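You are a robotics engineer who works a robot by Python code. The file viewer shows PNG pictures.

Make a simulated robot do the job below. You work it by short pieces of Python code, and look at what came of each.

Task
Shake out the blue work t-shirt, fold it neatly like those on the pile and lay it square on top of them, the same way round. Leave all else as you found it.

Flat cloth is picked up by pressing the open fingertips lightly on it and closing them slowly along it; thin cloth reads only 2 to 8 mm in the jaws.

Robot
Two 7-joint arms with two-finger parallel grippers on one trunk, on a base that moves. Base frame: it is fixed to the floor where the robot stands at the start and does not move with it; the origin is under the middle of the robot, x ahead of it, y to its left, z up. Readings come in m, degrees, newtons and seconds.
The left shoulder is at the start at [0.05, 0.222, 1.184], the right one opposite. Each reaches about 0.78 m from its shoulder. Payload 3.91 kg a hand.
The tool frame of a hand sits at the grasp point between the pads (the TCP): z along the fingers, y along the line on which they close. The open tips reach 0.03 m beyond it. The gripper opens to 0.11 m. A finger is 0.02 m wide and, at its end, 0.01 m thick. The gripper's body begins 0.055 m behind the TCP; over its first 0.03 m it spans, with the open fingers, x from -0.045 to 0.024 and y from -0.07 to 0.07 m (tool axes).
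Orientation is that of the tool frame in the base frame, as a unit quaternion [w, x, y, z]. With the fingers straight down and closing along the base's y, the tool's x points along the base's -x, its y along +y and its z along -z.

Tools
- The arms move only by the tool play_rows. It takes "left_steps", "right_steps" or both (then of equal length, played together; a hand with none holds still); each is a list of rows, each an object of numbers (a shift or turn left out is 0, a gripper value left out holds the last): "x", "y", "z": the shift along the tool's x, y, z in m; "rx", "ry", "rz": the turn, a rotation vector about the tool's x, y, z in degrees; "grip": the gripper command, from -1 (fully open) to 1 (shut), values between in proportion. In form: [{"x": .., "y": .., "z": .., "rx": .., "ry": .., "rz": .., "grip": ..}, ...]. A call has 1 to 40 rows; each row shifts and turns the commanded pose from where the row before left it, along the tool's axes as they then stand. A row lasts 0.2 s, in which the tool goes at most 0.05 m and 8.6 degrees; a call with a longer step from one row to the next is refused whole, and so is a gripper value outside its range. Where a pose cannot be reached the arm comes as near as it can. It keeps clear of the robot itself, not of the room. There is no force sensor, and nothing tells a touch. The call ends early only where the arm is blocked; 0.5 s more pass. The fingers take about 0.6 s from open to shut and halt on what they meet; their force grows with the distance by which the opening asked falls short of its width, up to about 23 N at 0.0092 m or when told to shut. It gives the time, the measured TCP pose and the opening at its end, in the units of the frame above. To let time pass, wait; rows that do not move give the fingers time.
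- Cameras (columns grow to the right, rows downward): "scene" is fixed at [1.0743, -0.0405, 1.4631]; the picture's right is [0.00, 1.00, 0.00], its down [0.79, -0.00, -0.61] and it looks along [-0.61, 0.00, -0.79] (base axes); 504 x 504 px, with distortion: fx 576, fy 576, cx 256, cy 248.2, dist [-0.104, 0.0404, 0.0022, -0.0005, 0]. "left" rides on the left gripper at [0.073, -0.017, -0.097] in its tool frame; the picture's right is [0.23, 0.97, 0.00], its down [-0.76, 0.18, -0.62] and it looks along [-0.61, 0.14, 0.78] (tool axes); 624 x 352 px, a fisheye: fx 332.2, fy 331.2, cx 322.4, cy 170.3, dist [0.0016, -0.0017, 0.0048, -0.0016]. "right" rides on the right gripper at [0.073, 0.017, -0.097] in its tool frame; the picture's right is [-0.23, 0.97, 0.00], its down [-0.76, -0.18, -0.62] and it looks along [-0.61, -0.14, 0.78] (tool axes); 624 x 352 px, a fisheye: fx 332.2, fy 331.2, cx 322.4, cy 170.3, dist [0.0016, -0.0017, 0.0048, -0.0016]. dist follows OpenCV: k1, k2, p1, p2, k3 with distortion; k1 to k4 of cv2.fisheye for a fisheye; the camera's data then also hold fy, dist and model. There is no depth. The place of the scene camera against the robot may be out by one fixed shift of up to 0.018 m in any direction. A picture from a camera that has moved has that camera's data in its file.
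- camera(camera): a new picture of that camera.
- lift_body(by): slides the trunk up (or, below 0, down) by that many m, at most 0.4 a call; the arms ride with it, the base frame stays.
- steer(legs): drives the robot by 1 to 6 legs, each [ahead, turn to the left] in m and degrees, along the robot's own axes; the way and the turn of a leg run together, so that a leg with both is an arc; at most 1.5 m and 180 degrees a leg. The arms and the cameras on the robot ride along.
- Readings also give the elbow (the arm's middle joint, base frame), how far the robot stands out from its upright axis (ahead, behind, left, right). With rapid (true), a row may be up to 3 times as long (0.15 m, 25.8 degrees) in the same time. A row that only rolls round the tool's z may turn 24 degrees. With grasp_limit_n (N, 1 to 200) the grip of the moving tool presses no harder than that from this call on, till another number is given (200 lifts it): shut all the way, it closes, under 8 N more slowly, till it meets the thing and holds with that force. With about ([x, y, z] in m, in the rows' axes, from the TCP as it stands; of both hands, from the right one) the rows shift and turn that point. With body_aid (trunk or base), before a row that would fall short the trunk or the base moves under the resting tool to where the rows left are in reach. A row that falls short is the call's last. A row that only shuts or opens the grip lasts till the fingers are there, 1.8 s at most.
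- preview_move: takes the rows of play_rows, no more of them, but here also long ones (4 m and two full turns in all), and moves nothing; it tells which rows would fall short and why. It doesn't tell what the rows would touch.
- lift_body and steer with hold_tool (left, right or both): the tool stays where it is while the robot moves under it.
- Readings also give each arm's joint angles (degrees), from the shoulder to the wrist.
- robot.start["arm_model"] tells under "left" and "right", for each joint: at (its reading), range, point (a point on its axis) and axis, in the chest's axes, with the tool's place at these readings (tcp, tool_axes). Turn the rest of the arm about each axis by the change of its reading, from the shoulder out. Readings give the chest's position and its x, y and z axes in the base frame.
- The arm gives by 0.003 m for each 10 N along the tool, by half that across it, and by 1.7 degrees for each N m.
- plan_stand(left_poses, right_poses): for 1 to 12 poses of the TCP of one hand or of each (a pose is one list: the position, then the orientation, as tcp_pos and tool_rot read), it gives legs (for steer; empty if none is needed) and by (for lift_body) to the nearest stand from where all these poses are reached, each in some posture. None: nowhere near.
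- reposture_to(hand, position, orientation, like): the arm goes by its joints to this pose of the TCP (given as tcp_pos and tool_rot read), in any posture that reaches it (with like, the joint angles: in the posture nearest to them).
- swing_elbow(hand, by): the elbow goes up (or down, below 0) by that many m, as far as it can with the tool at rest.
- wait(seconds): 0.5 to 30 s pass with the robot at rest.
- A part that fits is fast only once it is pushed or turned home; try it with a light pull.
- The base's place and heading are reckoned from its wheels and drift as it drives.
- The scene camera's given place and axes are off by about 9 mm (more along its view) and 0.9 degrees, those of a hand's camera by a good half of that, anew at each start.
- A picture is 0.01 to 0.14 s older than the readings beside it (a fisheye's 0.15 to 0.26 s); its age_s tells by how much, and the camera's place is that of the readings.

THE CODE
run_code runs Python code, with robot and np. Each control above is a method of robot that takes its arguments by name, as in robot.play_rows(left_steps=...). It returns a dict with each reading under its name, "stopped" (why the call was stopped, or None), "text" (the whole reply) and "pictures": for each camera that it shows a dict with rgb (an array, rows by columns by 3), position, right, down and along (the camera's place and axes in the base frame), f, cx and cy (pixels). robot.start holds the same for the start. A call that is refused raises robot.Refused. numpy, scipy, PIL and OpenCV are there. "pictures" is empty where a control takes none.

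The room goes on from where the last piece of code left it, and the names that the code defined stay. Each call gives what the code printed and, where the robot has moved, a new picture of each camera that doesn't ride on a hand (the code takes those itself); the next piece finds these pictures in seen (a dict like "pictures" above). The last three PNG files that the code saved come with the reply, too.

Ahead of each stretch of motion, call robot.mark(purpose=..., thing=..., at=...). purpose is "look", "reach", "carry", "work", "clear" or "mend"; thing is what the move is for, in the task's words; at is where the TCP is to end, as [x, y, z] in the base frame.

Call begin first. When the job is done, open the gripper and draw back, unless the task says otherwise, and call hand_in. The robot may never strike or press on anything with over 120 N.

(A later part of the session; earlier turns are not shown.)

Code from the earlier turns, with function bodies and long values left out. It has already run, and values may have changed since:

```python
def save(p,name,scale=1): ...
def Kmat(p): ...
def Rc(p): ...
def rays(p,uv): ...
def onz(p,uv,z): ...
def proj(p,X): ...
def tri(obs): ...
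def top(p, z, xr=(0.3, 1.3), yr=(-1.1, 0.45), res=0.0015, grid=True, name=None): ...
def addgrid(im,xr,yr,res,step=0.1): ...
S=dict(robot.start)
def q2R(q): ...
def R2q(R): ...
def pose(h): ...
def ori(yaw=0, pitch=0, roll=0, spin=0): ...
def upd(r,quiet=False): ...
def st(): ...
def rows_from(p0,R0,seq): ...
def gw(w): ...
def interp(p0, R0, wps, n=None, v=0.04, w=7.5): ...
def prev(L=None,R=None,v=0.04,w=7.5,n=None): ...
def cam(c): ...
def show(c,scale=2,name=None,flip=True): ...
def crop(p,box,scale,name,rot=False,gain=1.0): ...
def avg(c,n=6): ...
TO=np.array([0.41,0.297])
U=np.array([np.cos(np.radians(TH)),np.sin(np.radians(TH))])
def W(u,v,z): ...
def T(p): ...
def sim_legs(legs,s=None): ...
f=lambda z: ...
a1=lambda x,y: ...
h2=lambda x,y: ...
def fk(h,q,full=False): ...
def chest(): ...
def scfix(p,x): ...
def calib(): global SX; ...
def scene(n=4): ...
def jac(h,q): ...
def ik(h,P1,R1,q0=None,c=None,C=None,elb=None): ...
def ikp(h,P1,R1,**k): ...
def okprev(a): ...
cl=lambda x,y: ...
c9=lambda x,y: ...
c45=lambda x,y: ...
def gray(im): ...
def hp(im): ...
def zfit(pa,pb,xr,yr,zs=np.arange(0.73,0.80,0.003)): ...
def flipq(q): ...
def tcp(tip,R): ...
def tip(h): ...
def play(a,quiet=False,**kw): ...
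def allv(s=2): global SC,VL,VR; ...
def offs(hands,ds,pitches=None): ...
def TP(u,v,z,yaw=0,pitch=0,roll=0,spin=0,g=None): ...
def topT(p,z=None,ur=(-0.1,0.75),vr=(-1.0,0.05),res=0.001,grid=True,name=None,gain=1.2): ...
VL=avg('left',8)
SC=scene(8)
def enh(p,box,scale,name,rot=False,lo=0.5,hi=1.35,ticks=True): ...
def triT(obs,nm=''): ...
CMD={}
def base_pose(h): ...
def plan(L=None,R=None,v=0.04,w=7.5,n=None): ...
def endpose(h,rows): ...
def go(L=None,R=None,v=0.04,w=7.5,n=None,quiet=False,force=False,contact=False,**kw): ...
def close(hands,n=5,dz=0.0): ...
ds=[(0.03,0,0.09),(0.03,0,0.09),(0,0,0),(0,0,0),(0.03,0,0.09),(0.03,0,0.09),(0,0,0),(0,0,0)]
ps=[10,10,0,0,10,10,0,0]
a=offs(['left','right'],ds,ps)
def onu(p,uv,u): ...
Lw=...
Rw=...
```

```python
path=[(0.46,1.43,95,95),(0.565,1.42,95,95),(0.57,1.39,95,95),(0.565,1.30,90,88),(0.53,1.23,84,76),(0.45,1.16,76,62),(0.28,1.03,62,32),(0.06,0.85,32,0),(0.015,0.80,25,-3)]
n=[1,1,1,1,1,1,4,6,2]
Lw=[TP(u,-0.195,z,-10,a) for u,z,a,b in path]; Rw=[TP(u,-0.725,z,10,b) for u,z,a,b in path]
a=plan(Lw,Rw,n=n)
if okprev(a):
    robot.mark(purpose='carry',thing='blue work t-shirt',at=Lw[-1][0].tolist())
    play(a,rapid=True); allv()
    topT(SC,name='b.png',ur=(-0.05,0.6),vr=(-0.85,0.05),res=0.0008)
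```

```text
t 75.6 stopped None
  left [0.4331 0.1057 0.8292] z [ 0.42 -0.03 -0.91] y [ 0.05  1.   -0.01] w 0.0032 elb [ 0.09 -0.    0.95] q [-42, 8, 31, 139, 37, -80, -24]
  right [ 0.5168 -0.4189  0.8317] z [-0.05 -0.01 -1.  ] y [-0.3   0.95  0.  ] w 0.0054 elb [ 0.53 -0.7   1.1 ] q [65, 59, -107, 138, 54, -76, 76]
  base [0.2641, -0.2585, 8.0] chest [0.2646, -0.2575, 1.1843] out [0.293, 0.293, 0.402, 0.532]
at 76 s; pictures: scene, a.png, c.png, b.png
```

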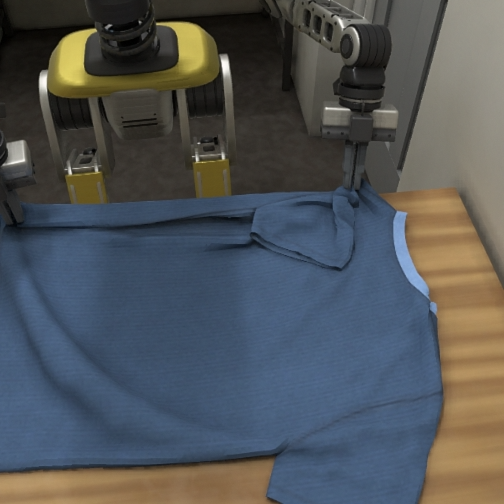

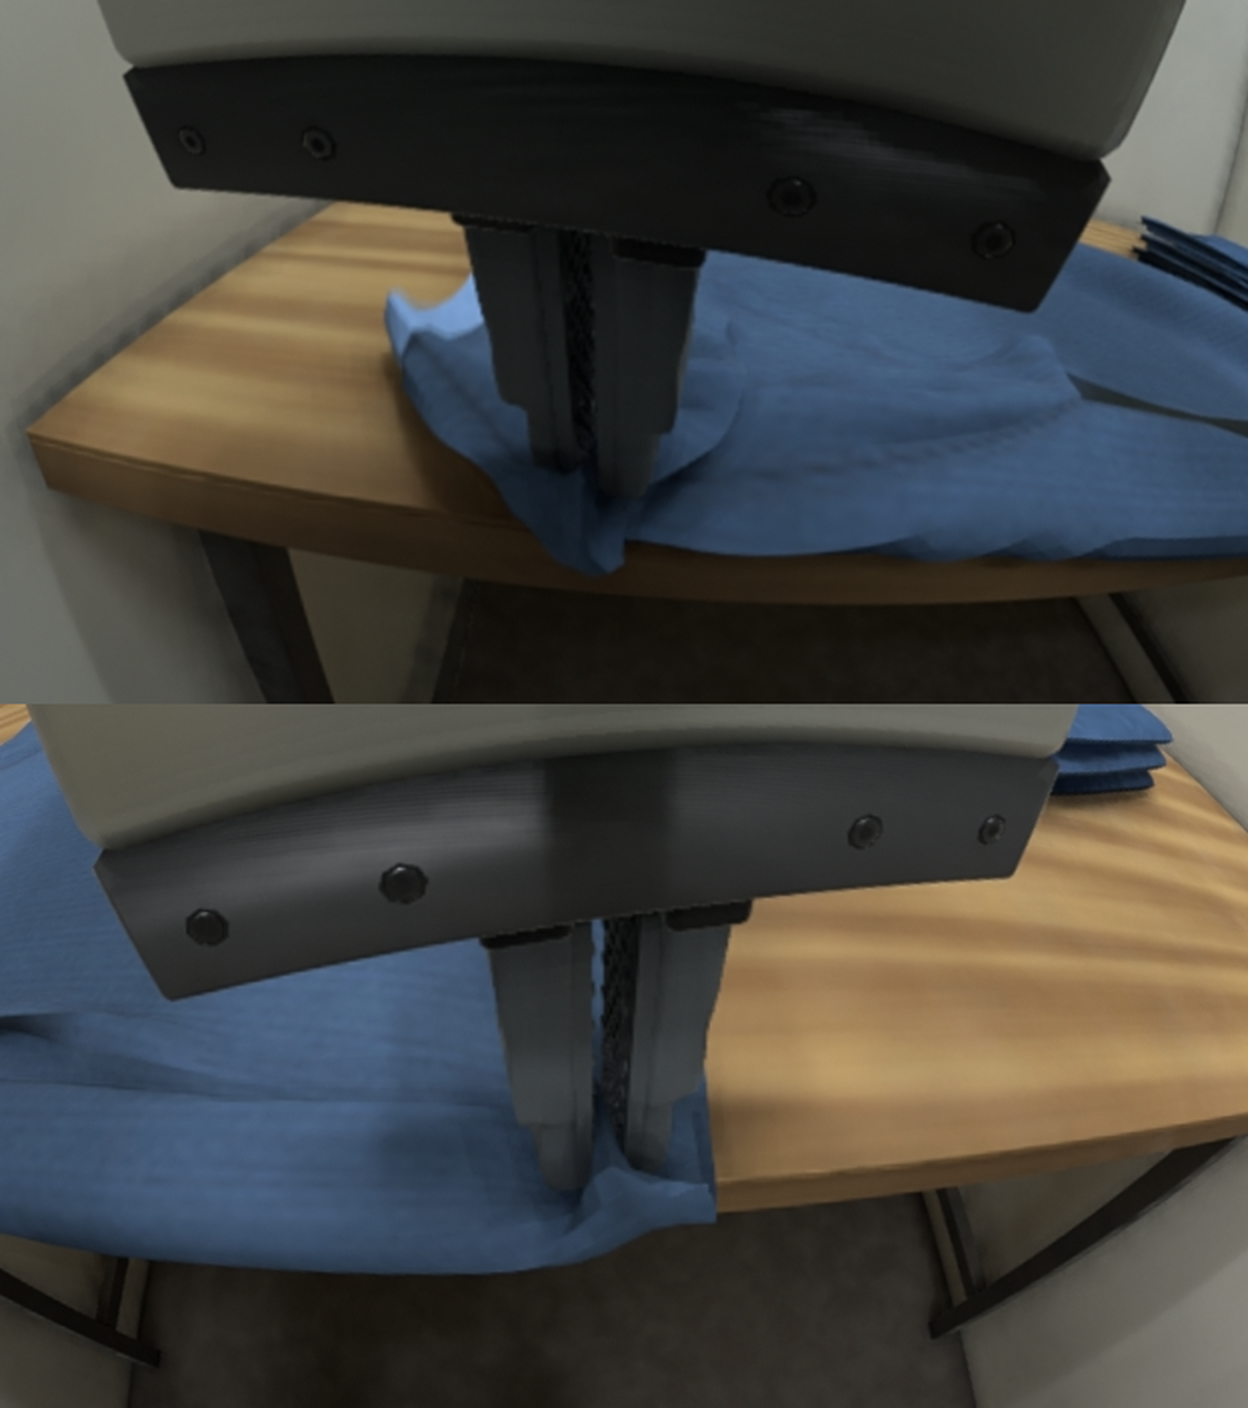

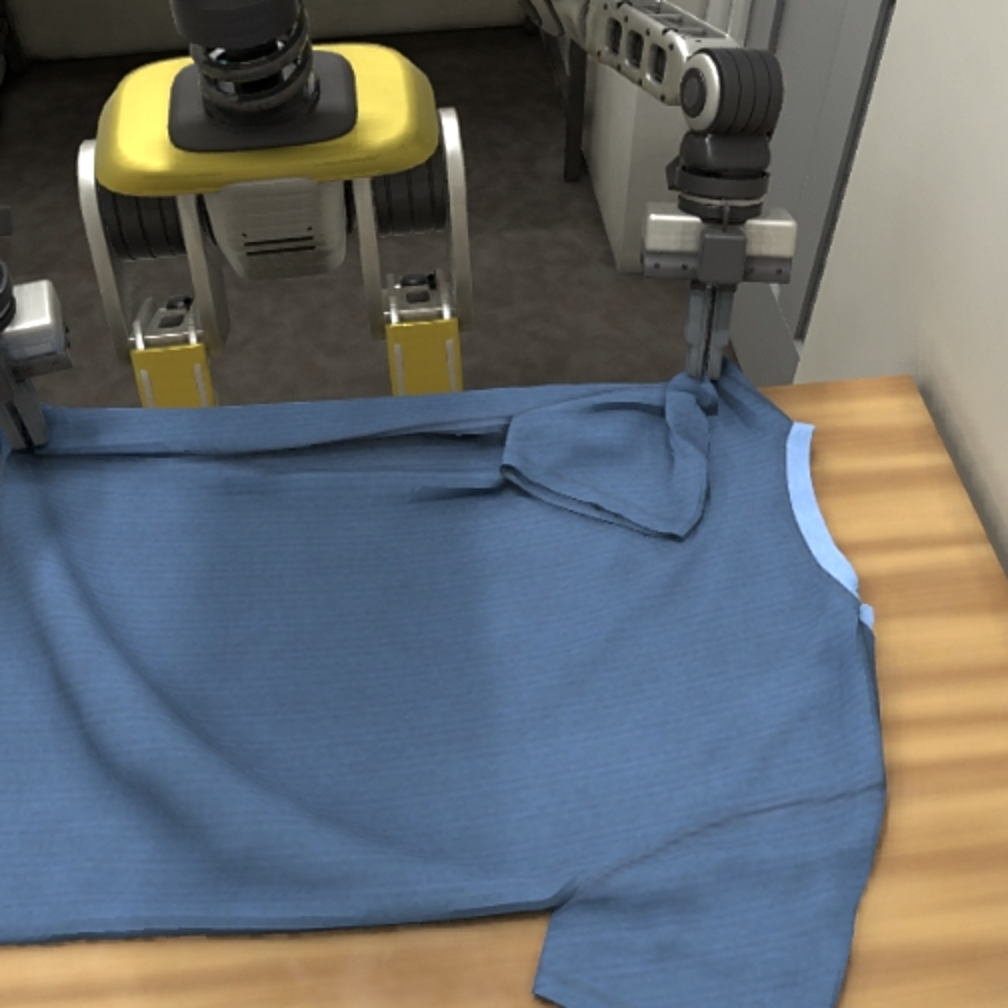

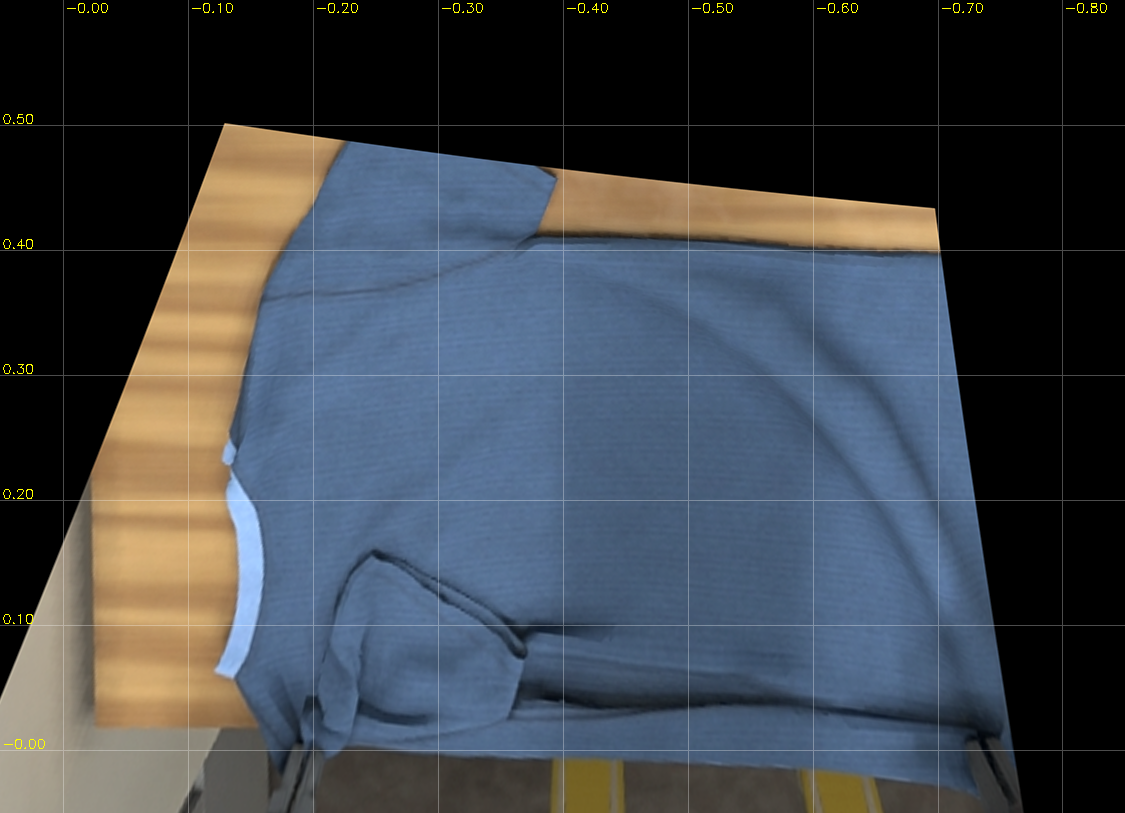

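```python
Lw=[TP(0.018,-0.192,0.84,-10,27),TP(0.045,-0.19,0.85,-10,28),TP(0.075,-0.188,0.83,-10,28),TP(0.088,-0.188,0.803,-10,28)]
Rw=[TP(0.02,-0.725,0.85,8,-3),TP(0.055,-0.725,0.875,5,0),TP(0.095,-0.725,0.845,3,3),TP(0.115,-0.725,0.803,2,5)]
robot.mark(purpose='work',thing='blue work t-shirt',at=Lw[-1][0].tolist())
go(Lw,Rw,v=0.03); allv()
topT(SC,name='b.png',ur=(-0.05,0.6),vr=(-0.85,0.05),res=0.0008);
```

```text
PREVIEW 8 left hand would fall short: row 2 (row 2: joint 4 at its end (1 is at the shoulder); short by 0.004 m and 0.0 degrees; another posture of the arm reaches the last pose; with body_aid the robot looks for a place from which the rows are in reach)
Traceback (most recent call last):
  File "code30", line 5, in <module>
    go(Lw,Rw,v=0.03); allv()
    ~~^^^^^^^^^^^^^^
  File "code25", line 17, in go
    if not force and not okprev(a): raise RuntimeError('not in reach')
                                    ^^^^^^^^^^^^^^^^^^^^^^^^^^^^^^^^^^
RuntimeError: not in reach
at 76 s; pictures: scene
```

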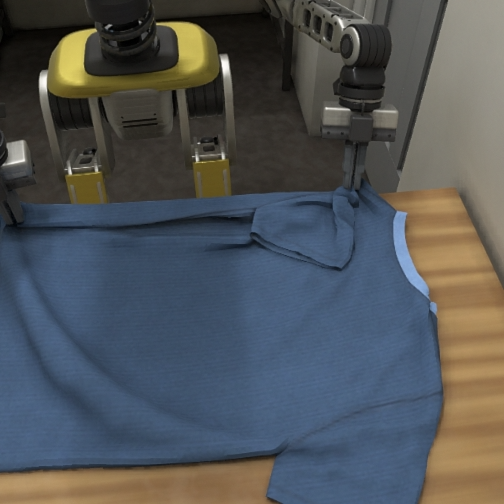

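```python
Lw=[TP(0.025,-0.192,0.835,-10,20),TP(0.05,-0.19,0.848,-10,19),TP(0.075,-0.188,0.83,-10,22),TP(0.088,-0.188,0.803,-10,24)]
Rw=[TP(0.025,-0.725,0.845,8,-7),TP(0.058,-0.725,0.872,5,-5),TP(0.095,-0.725,0.845,3,0),TP(0.115,-0.725,0.803,2,3)]
robot.mark(purpose='work',thing='blue work t-shirt',at=Lw[-1][0].tolist())
go(Lw,Rw,v=0.03); allv()
topT(SC,name='b.png',ur=(-0.05,0.6),vr=(-0.85,0.05),res=0.0008);
```

```text
left tip [ 0.0901 -0.1885  0.8028] err [ 2.1 -0.3 -0.2] rot [-0.4 -0.   0.2] w 0.0032 elb [-0.27 -0.21  0.92] q [-26, 17, 23, 131, 32, -87, -15]
right tip [ 0.1143 -0.7238  0.8023] err [-0.9  1.1 -0.7] rot [0.2 0.1 0.1] w 0.0054 elb [ 0.01 -0.98  1.11] q [68, 55, -101, 124, 60, -73, 74]
at 78 s; pictures: scene, a.png, c.png, b.png
```

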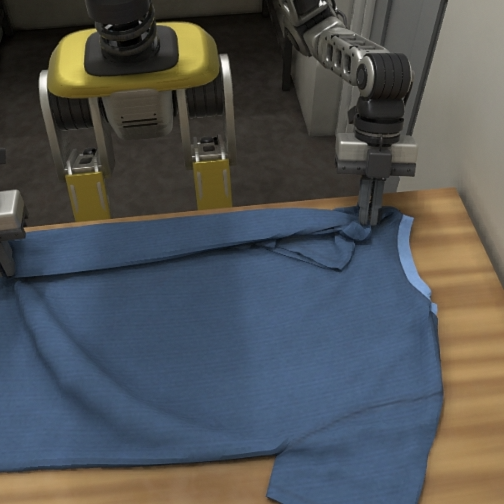

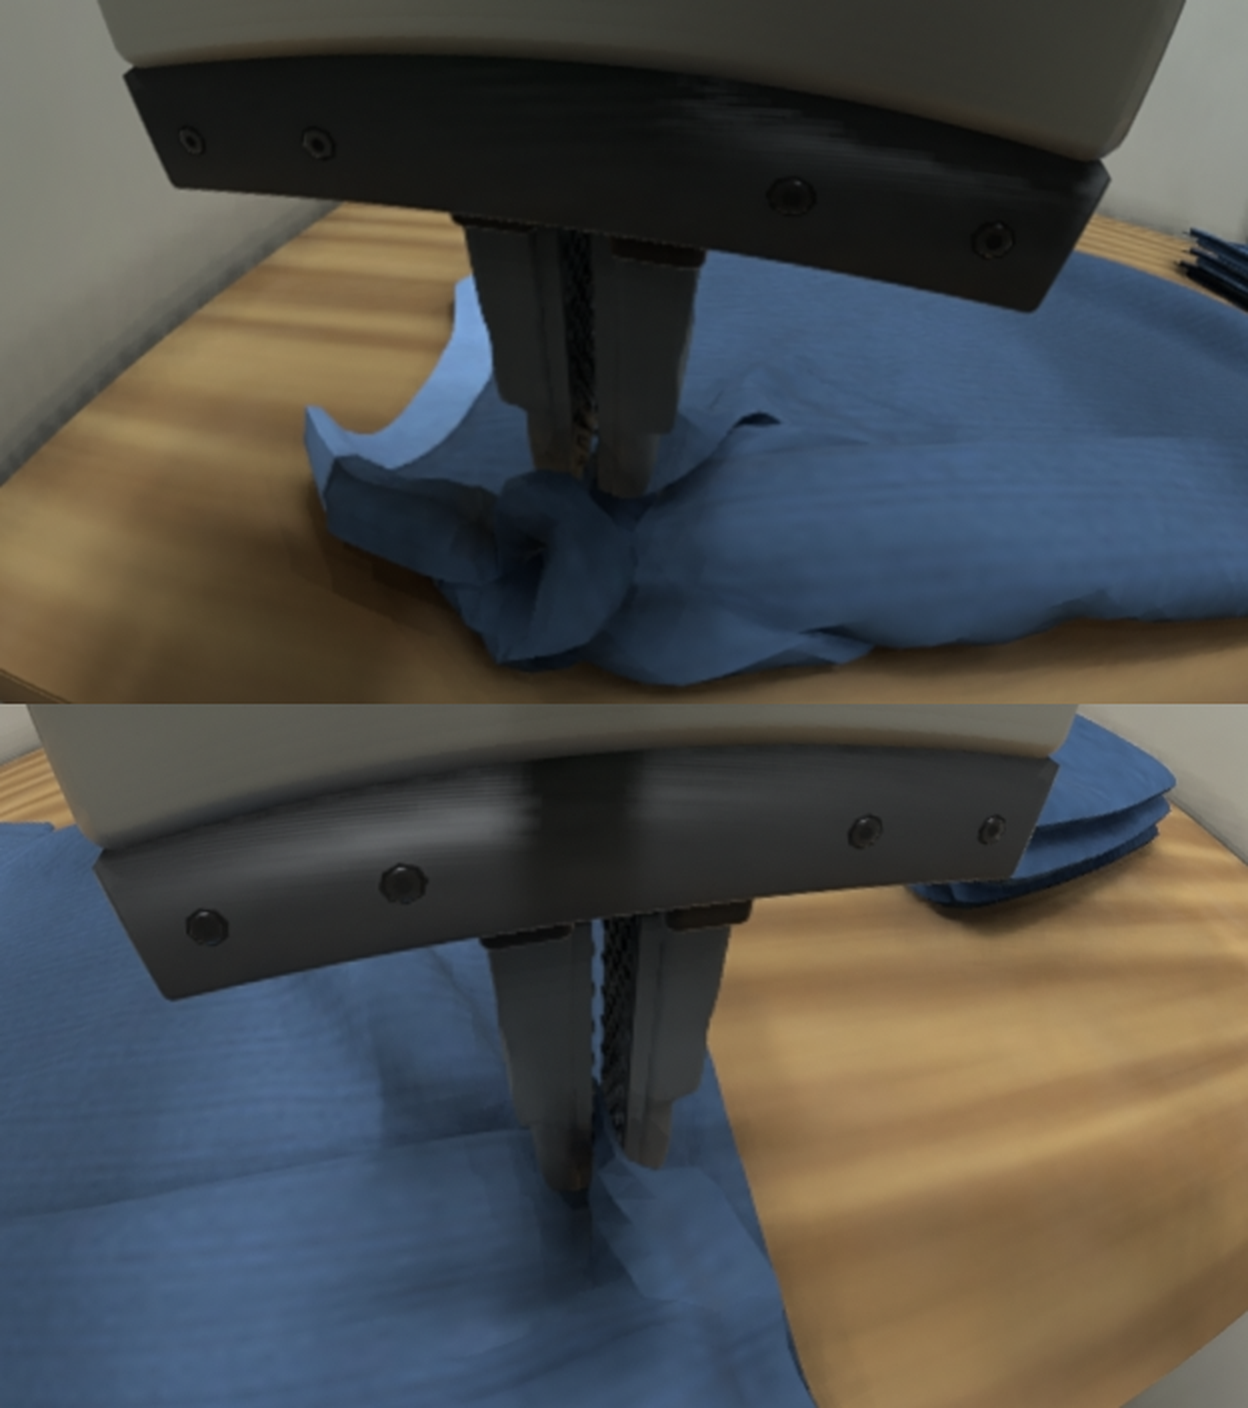

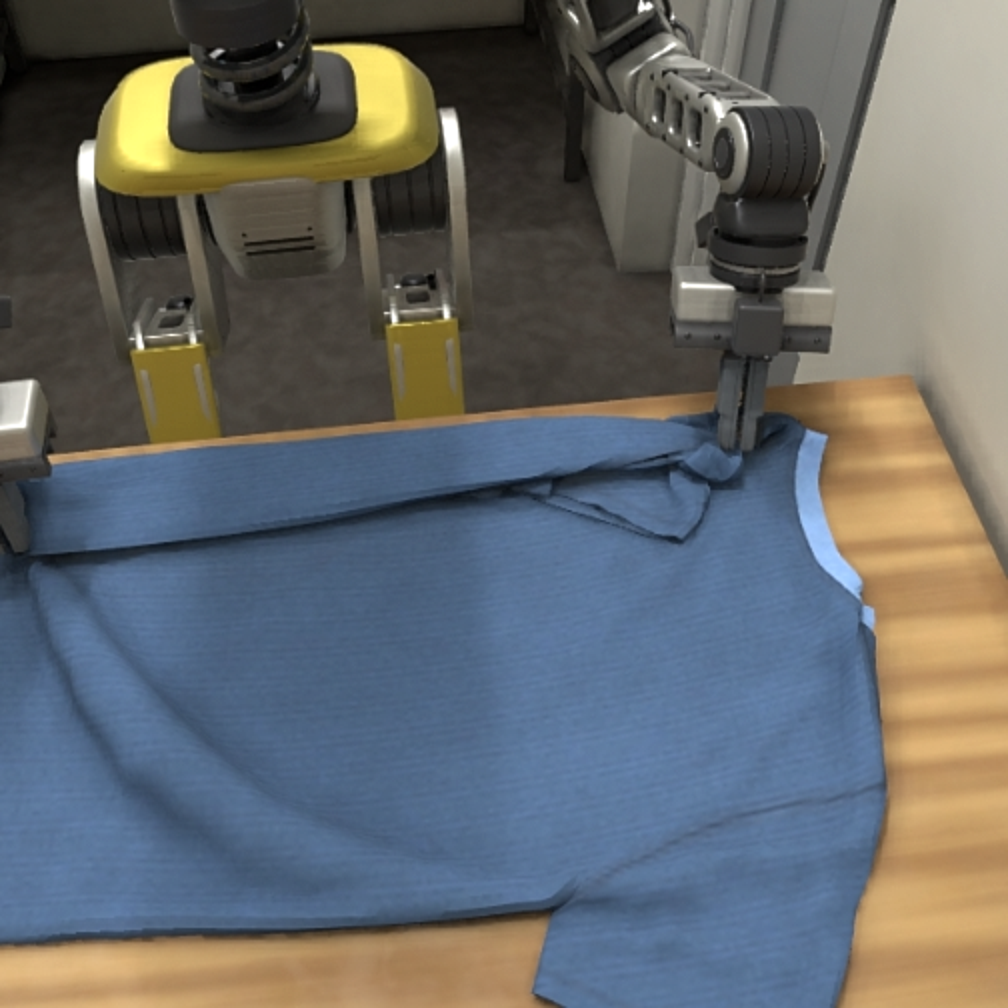

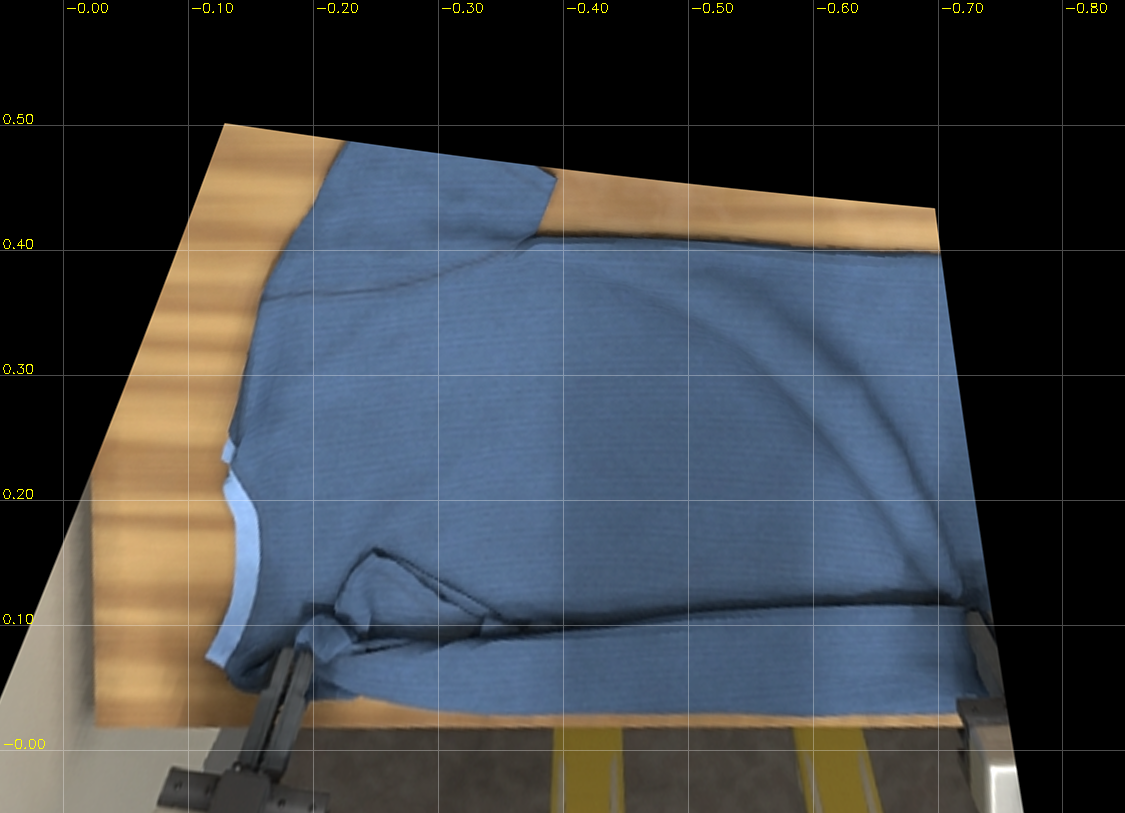

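```python
Lw=[TP(0.05,-0.188,0.83,-10,16),TP(-0.012,-0.188,0.822,-10,10),TP(0.025,-0.188,0.825,-10,15),TP(0.048,-0.188,0.802,-10,20)]
Rw=[TP(0.07,-0.725,0.85,3,-3),TP(0.008,-0.725,0.86,5,-11),TP(0.055,-0.725,0.848,3,-4),TP(0.086,-0.725,0.802,2,2)]
robot.mark(purpose='mend',thing='blue work t-shirt',at=Lw[-1][0].tolist())
go(Lw,Rw,v=0.035); allv()
topT(SC,name='b.png',ur=(-0.05,0.6),vr=(-0.85,0.05),res=0.0008);
```

```text
left tip [ 0.0484 -0.1873  0.8017] err [ 0.3  0.8 -0.3] rot [ 0.2 -0.2  0.1] w 0.0032 elb [-0.3  -0.22  0.93] q [-32, 16, 27, 135, 34, -89, -16]
right tip [ 0.0862 -0.7259  0.8029] err [ 0.3 -0.9  0.9] rot [-0.1  0.  -0.2] w 0.0054 elb [ 0.01 -0.99  1.11] q [68, 57, -104, 129, 58, -73, 76]
at 80 s; pictures: scene, a.png, c.png, b.png
```

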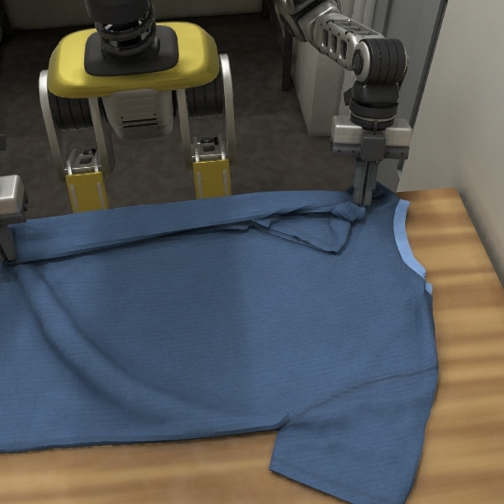

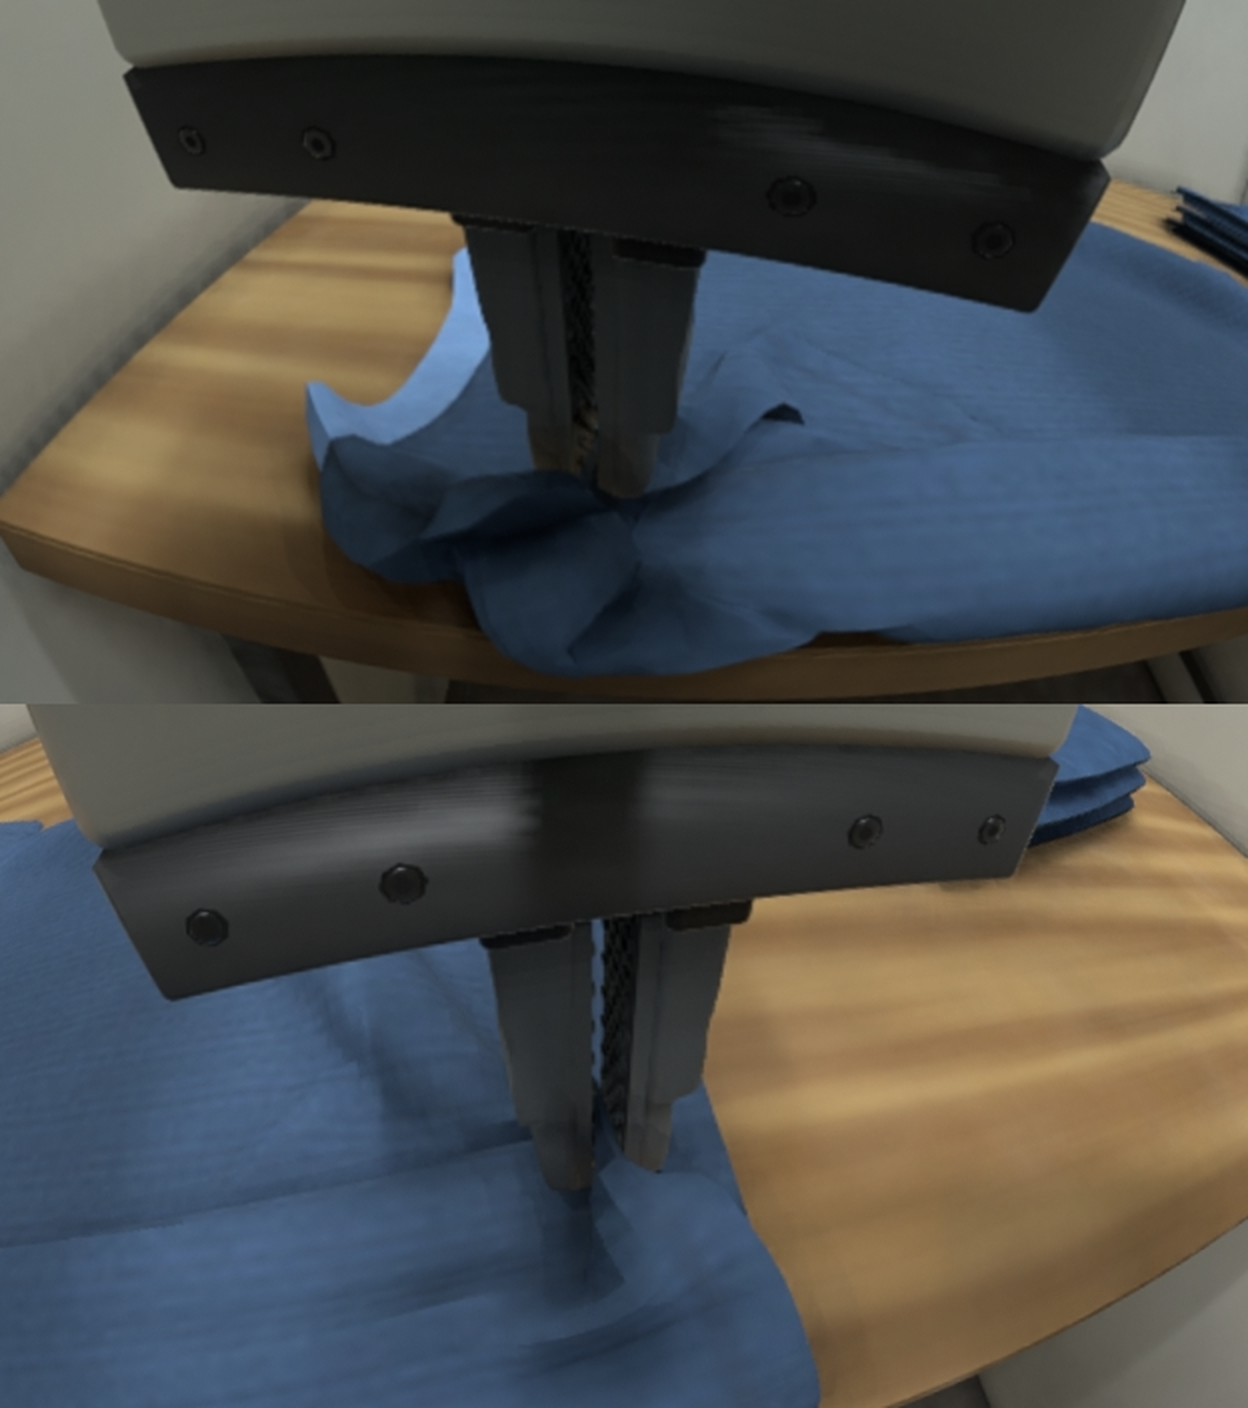

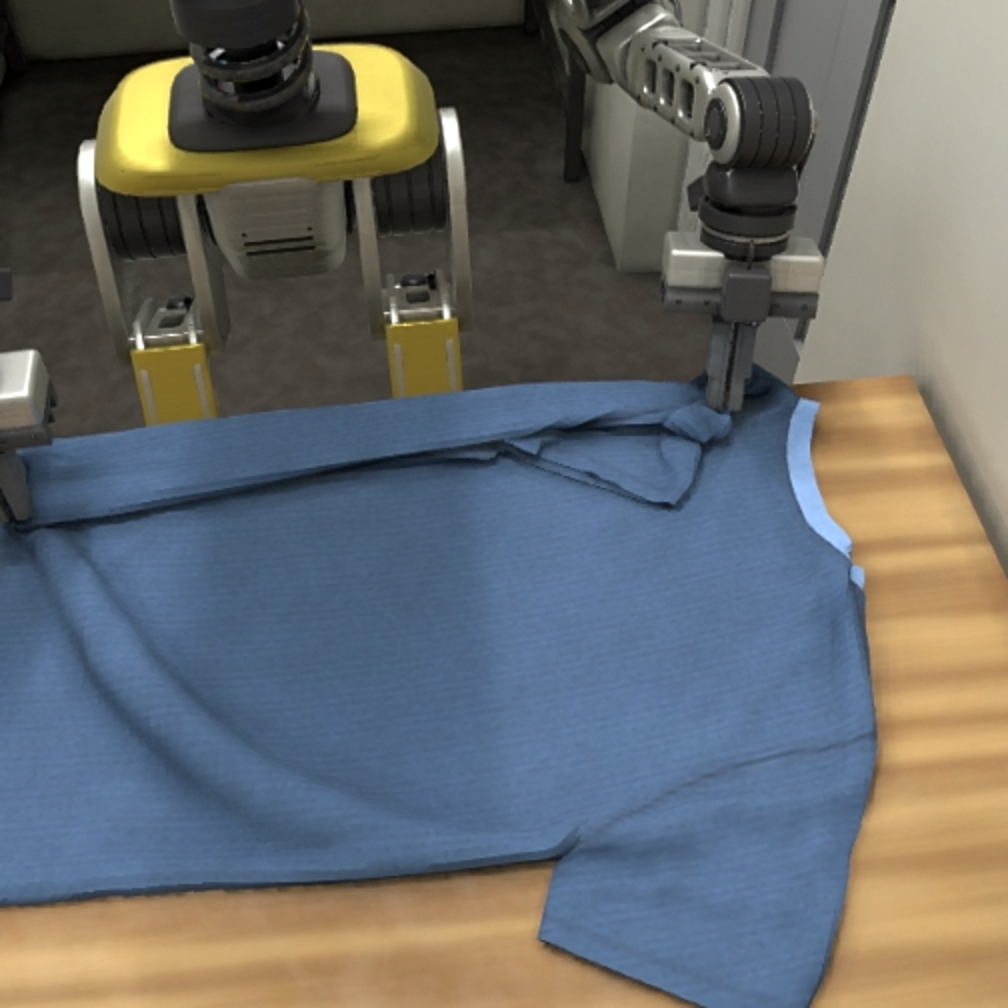

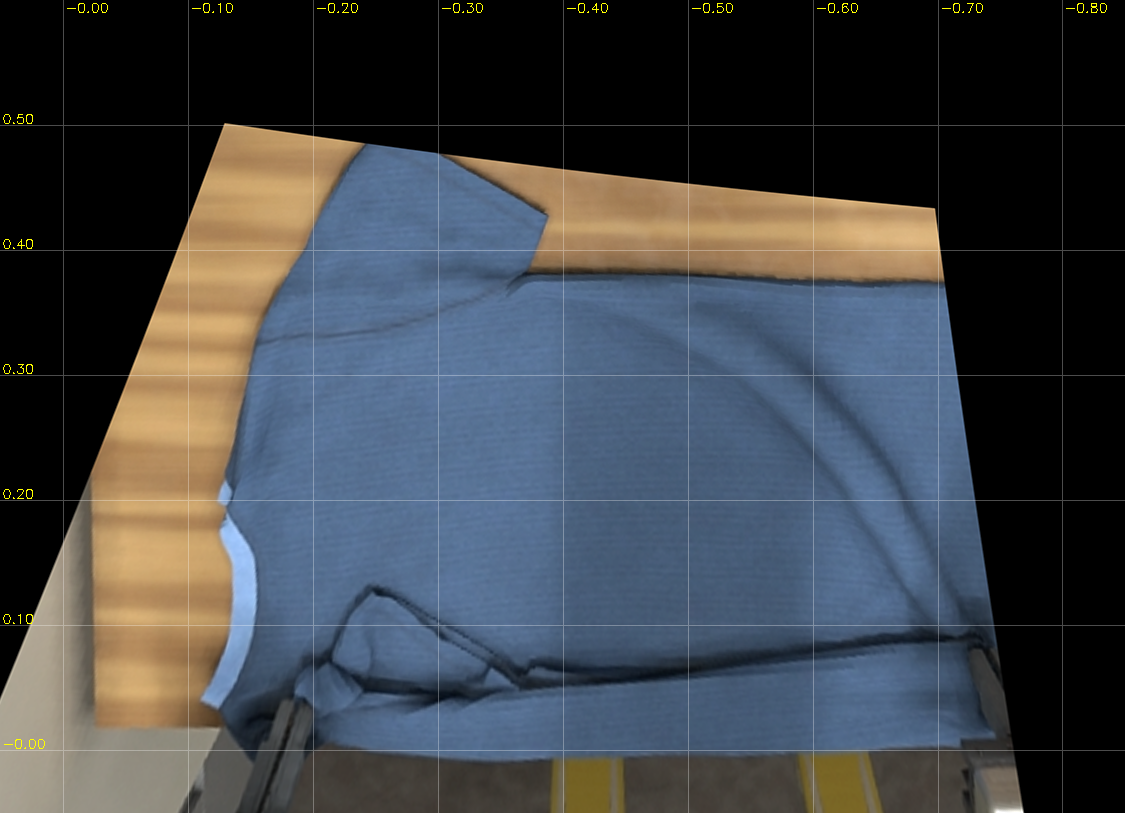

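```python
Lw=[TP(0.048,-0.188,0.804,-10,20,g=gw(0.024)),TP(0.05,-0.188,0.835,-10,20,g=gw(0.03)),TP(0.12,-0.19,0.885,-8,28,g=gw(0.04)),TP(0.36,-0.20,0.93,-8,33,g=gw(0.06))]
Rw=[TP(0.086,-0.727,0.804,2,2,g=gw(0.024)),TP(0.086,-0.729,0.835,2,2,g=gw(0.03)),TP(0.09,-0.65,0.865,12,3,g=gw(0.04)),TP(0.085,-0.375,0.865,59,3,g=gw(0.045))]
a=plan(Lw,Rw,n=[3,1,2,7])
if okprev(a):
    robot.mark(purpose='reach',thing='blue work t-shirt',at=Rw[-1][0].tolist())
    play(a); allv()
    topT(SC,name='b.png',ur=(-0.05,0.6),vr=(-0.85,0.05),res=0.0008);
```

```text
t 83.6 stopped None
  left [0.7755 0.1461 0.9553] z [ 0.54 -0.01 -0.84] y [ 0.01  1.   -0.  ] w 0.0601 elb [0.43 0.11 0.96] q [33, 23, 0, 93, 28, -92, -6]
  right [ 0.5429 -0.0659  0.8966] z [ 0.02  0.05 -1.  ] y [-0.91  0.4   0.  ] w 0.0452 elb [ 0.61 -0.35  1.11] q [76, -12, -97, 87, 75, -83, 42]
  base [0.2641, -0.2585, 8.0] chest [0.2643, -0.2559, 1.1842] out [0.592, 0.293, 0.397, 0.293]
at 84 s; pictures: scene, a.png, c.png, b.png
```

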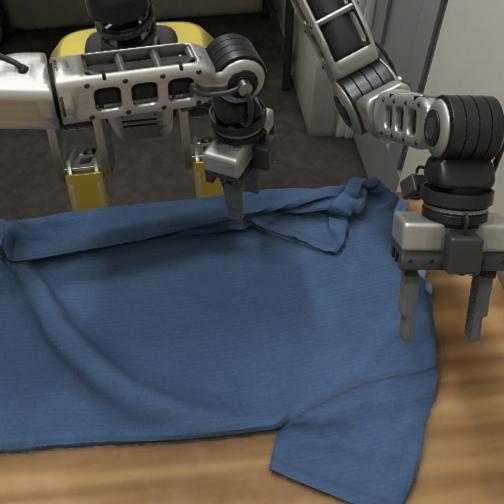

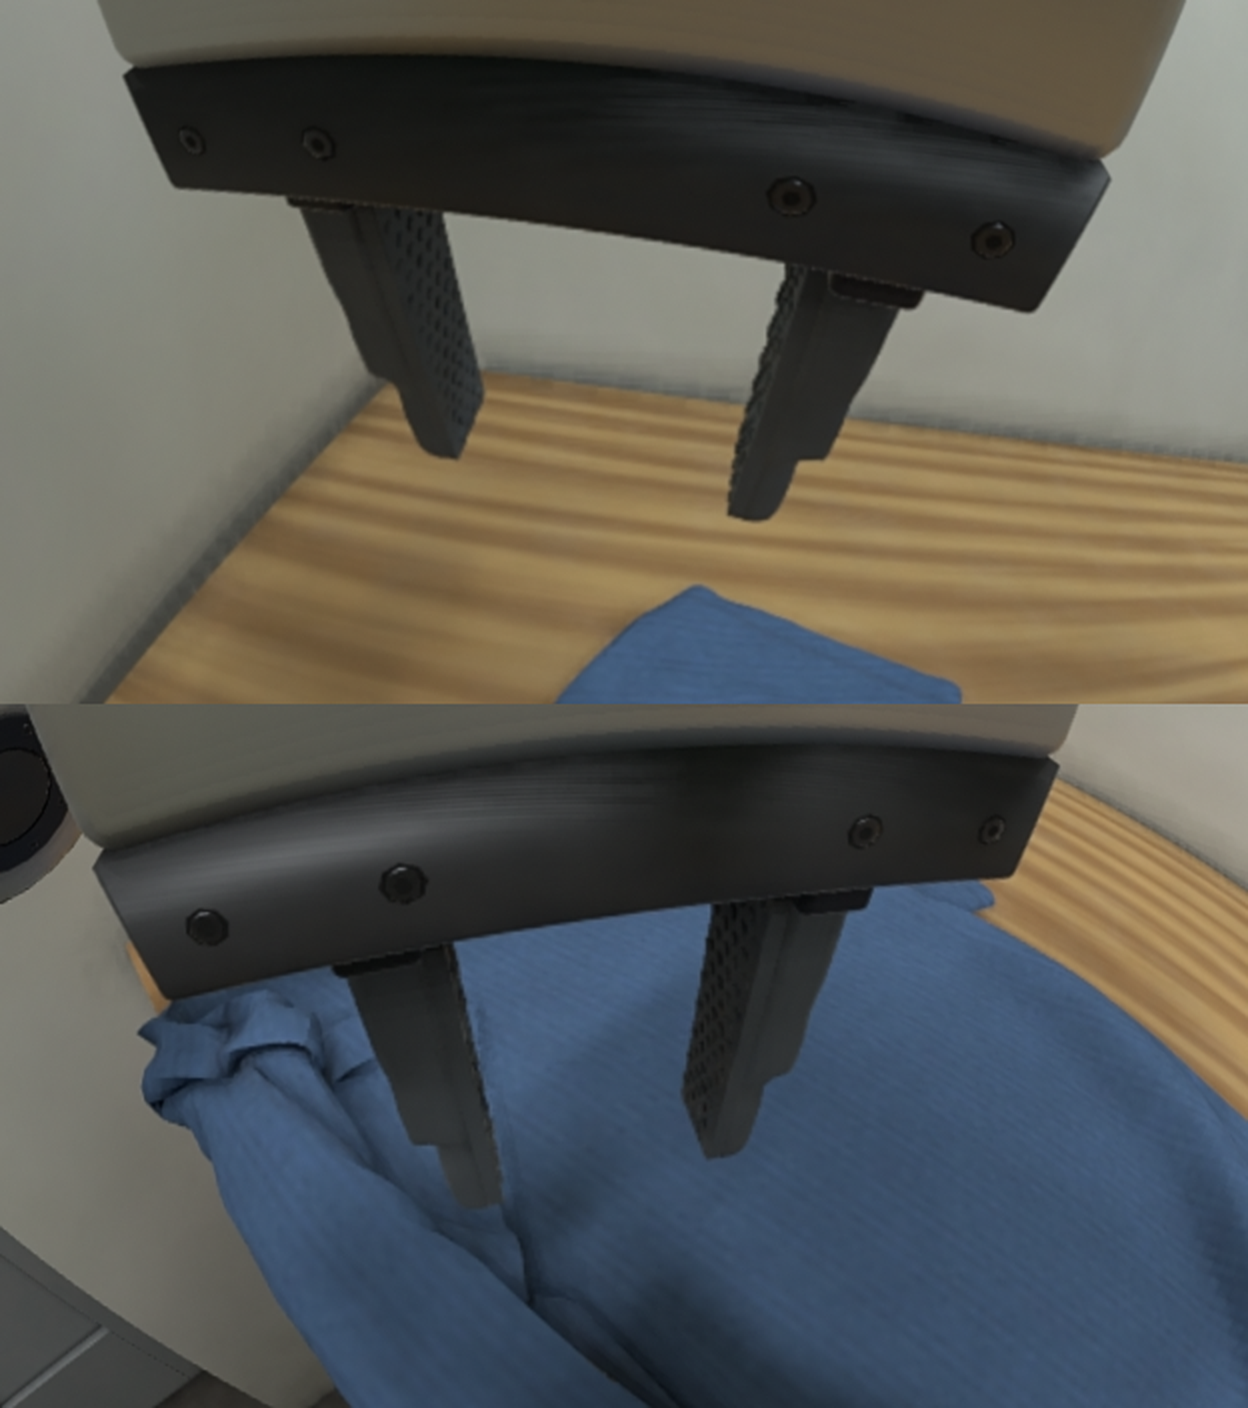

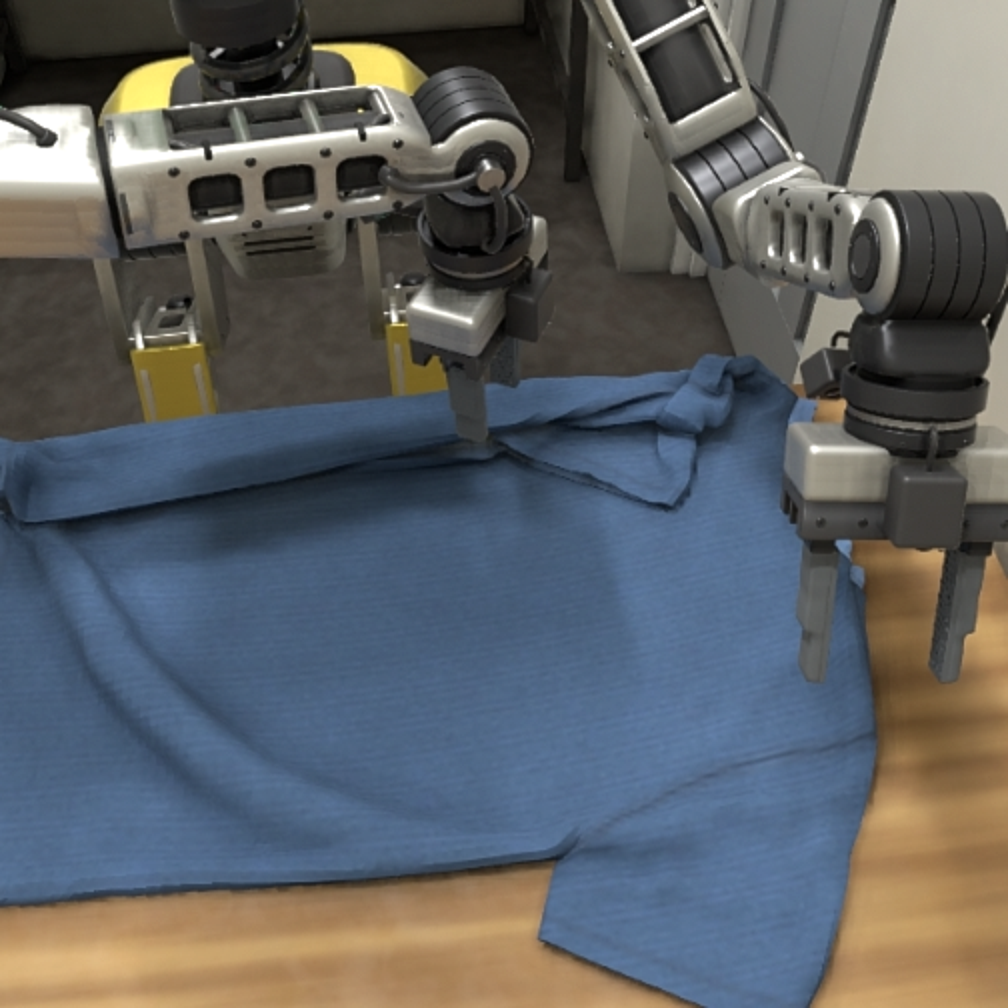

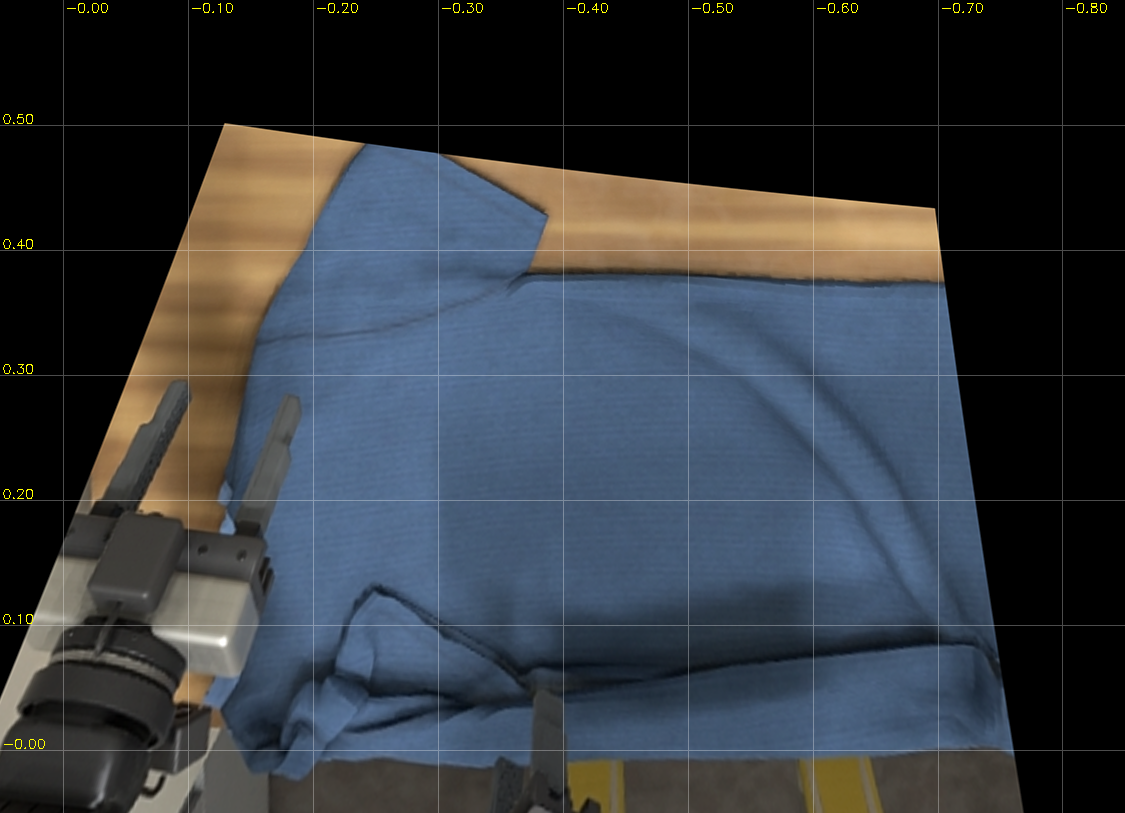

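```python
VR=avg('right',6); SC=scene(6)
enh(VR,(300,20,560,220),5,'a.png',rot=True,lo=0.6,hi=1.25)
enh(SC,(230,165,400,270),7,'b.png')
print(T(onz(VR,[(386,199),(374,119),(359,56.5)],0.793)).round(3))
print(T(onz(SC,[(337,253),(290,237),(250,223)],0.793)).round(3))
print('far cuff',T(onz(VL,[((1248-698)/2,(704-586)/2),((1248-958)/2,(704-686)/2)],0.788)).round(3),T(onz(SC,[(270,469)],0.788)).round(3))
```

```text
[[ 0.135 -0.245  0.793]
 [ 0.091 -0.317  0.793]
 [ 0.068 -0.361  0.793]]
[[ 0.132 -0.248  0.793]
 [ 0.094 -0.312  0.793]
 [ 0.06  -0.368  0.793]]
far cuff [[ 0.502 -0.258  0.788]
 [ 0.433 -0.384  0.788]] [[ 0.428 -0.387  0.788]]
at 84 s; pictures: a.png, b.png
```

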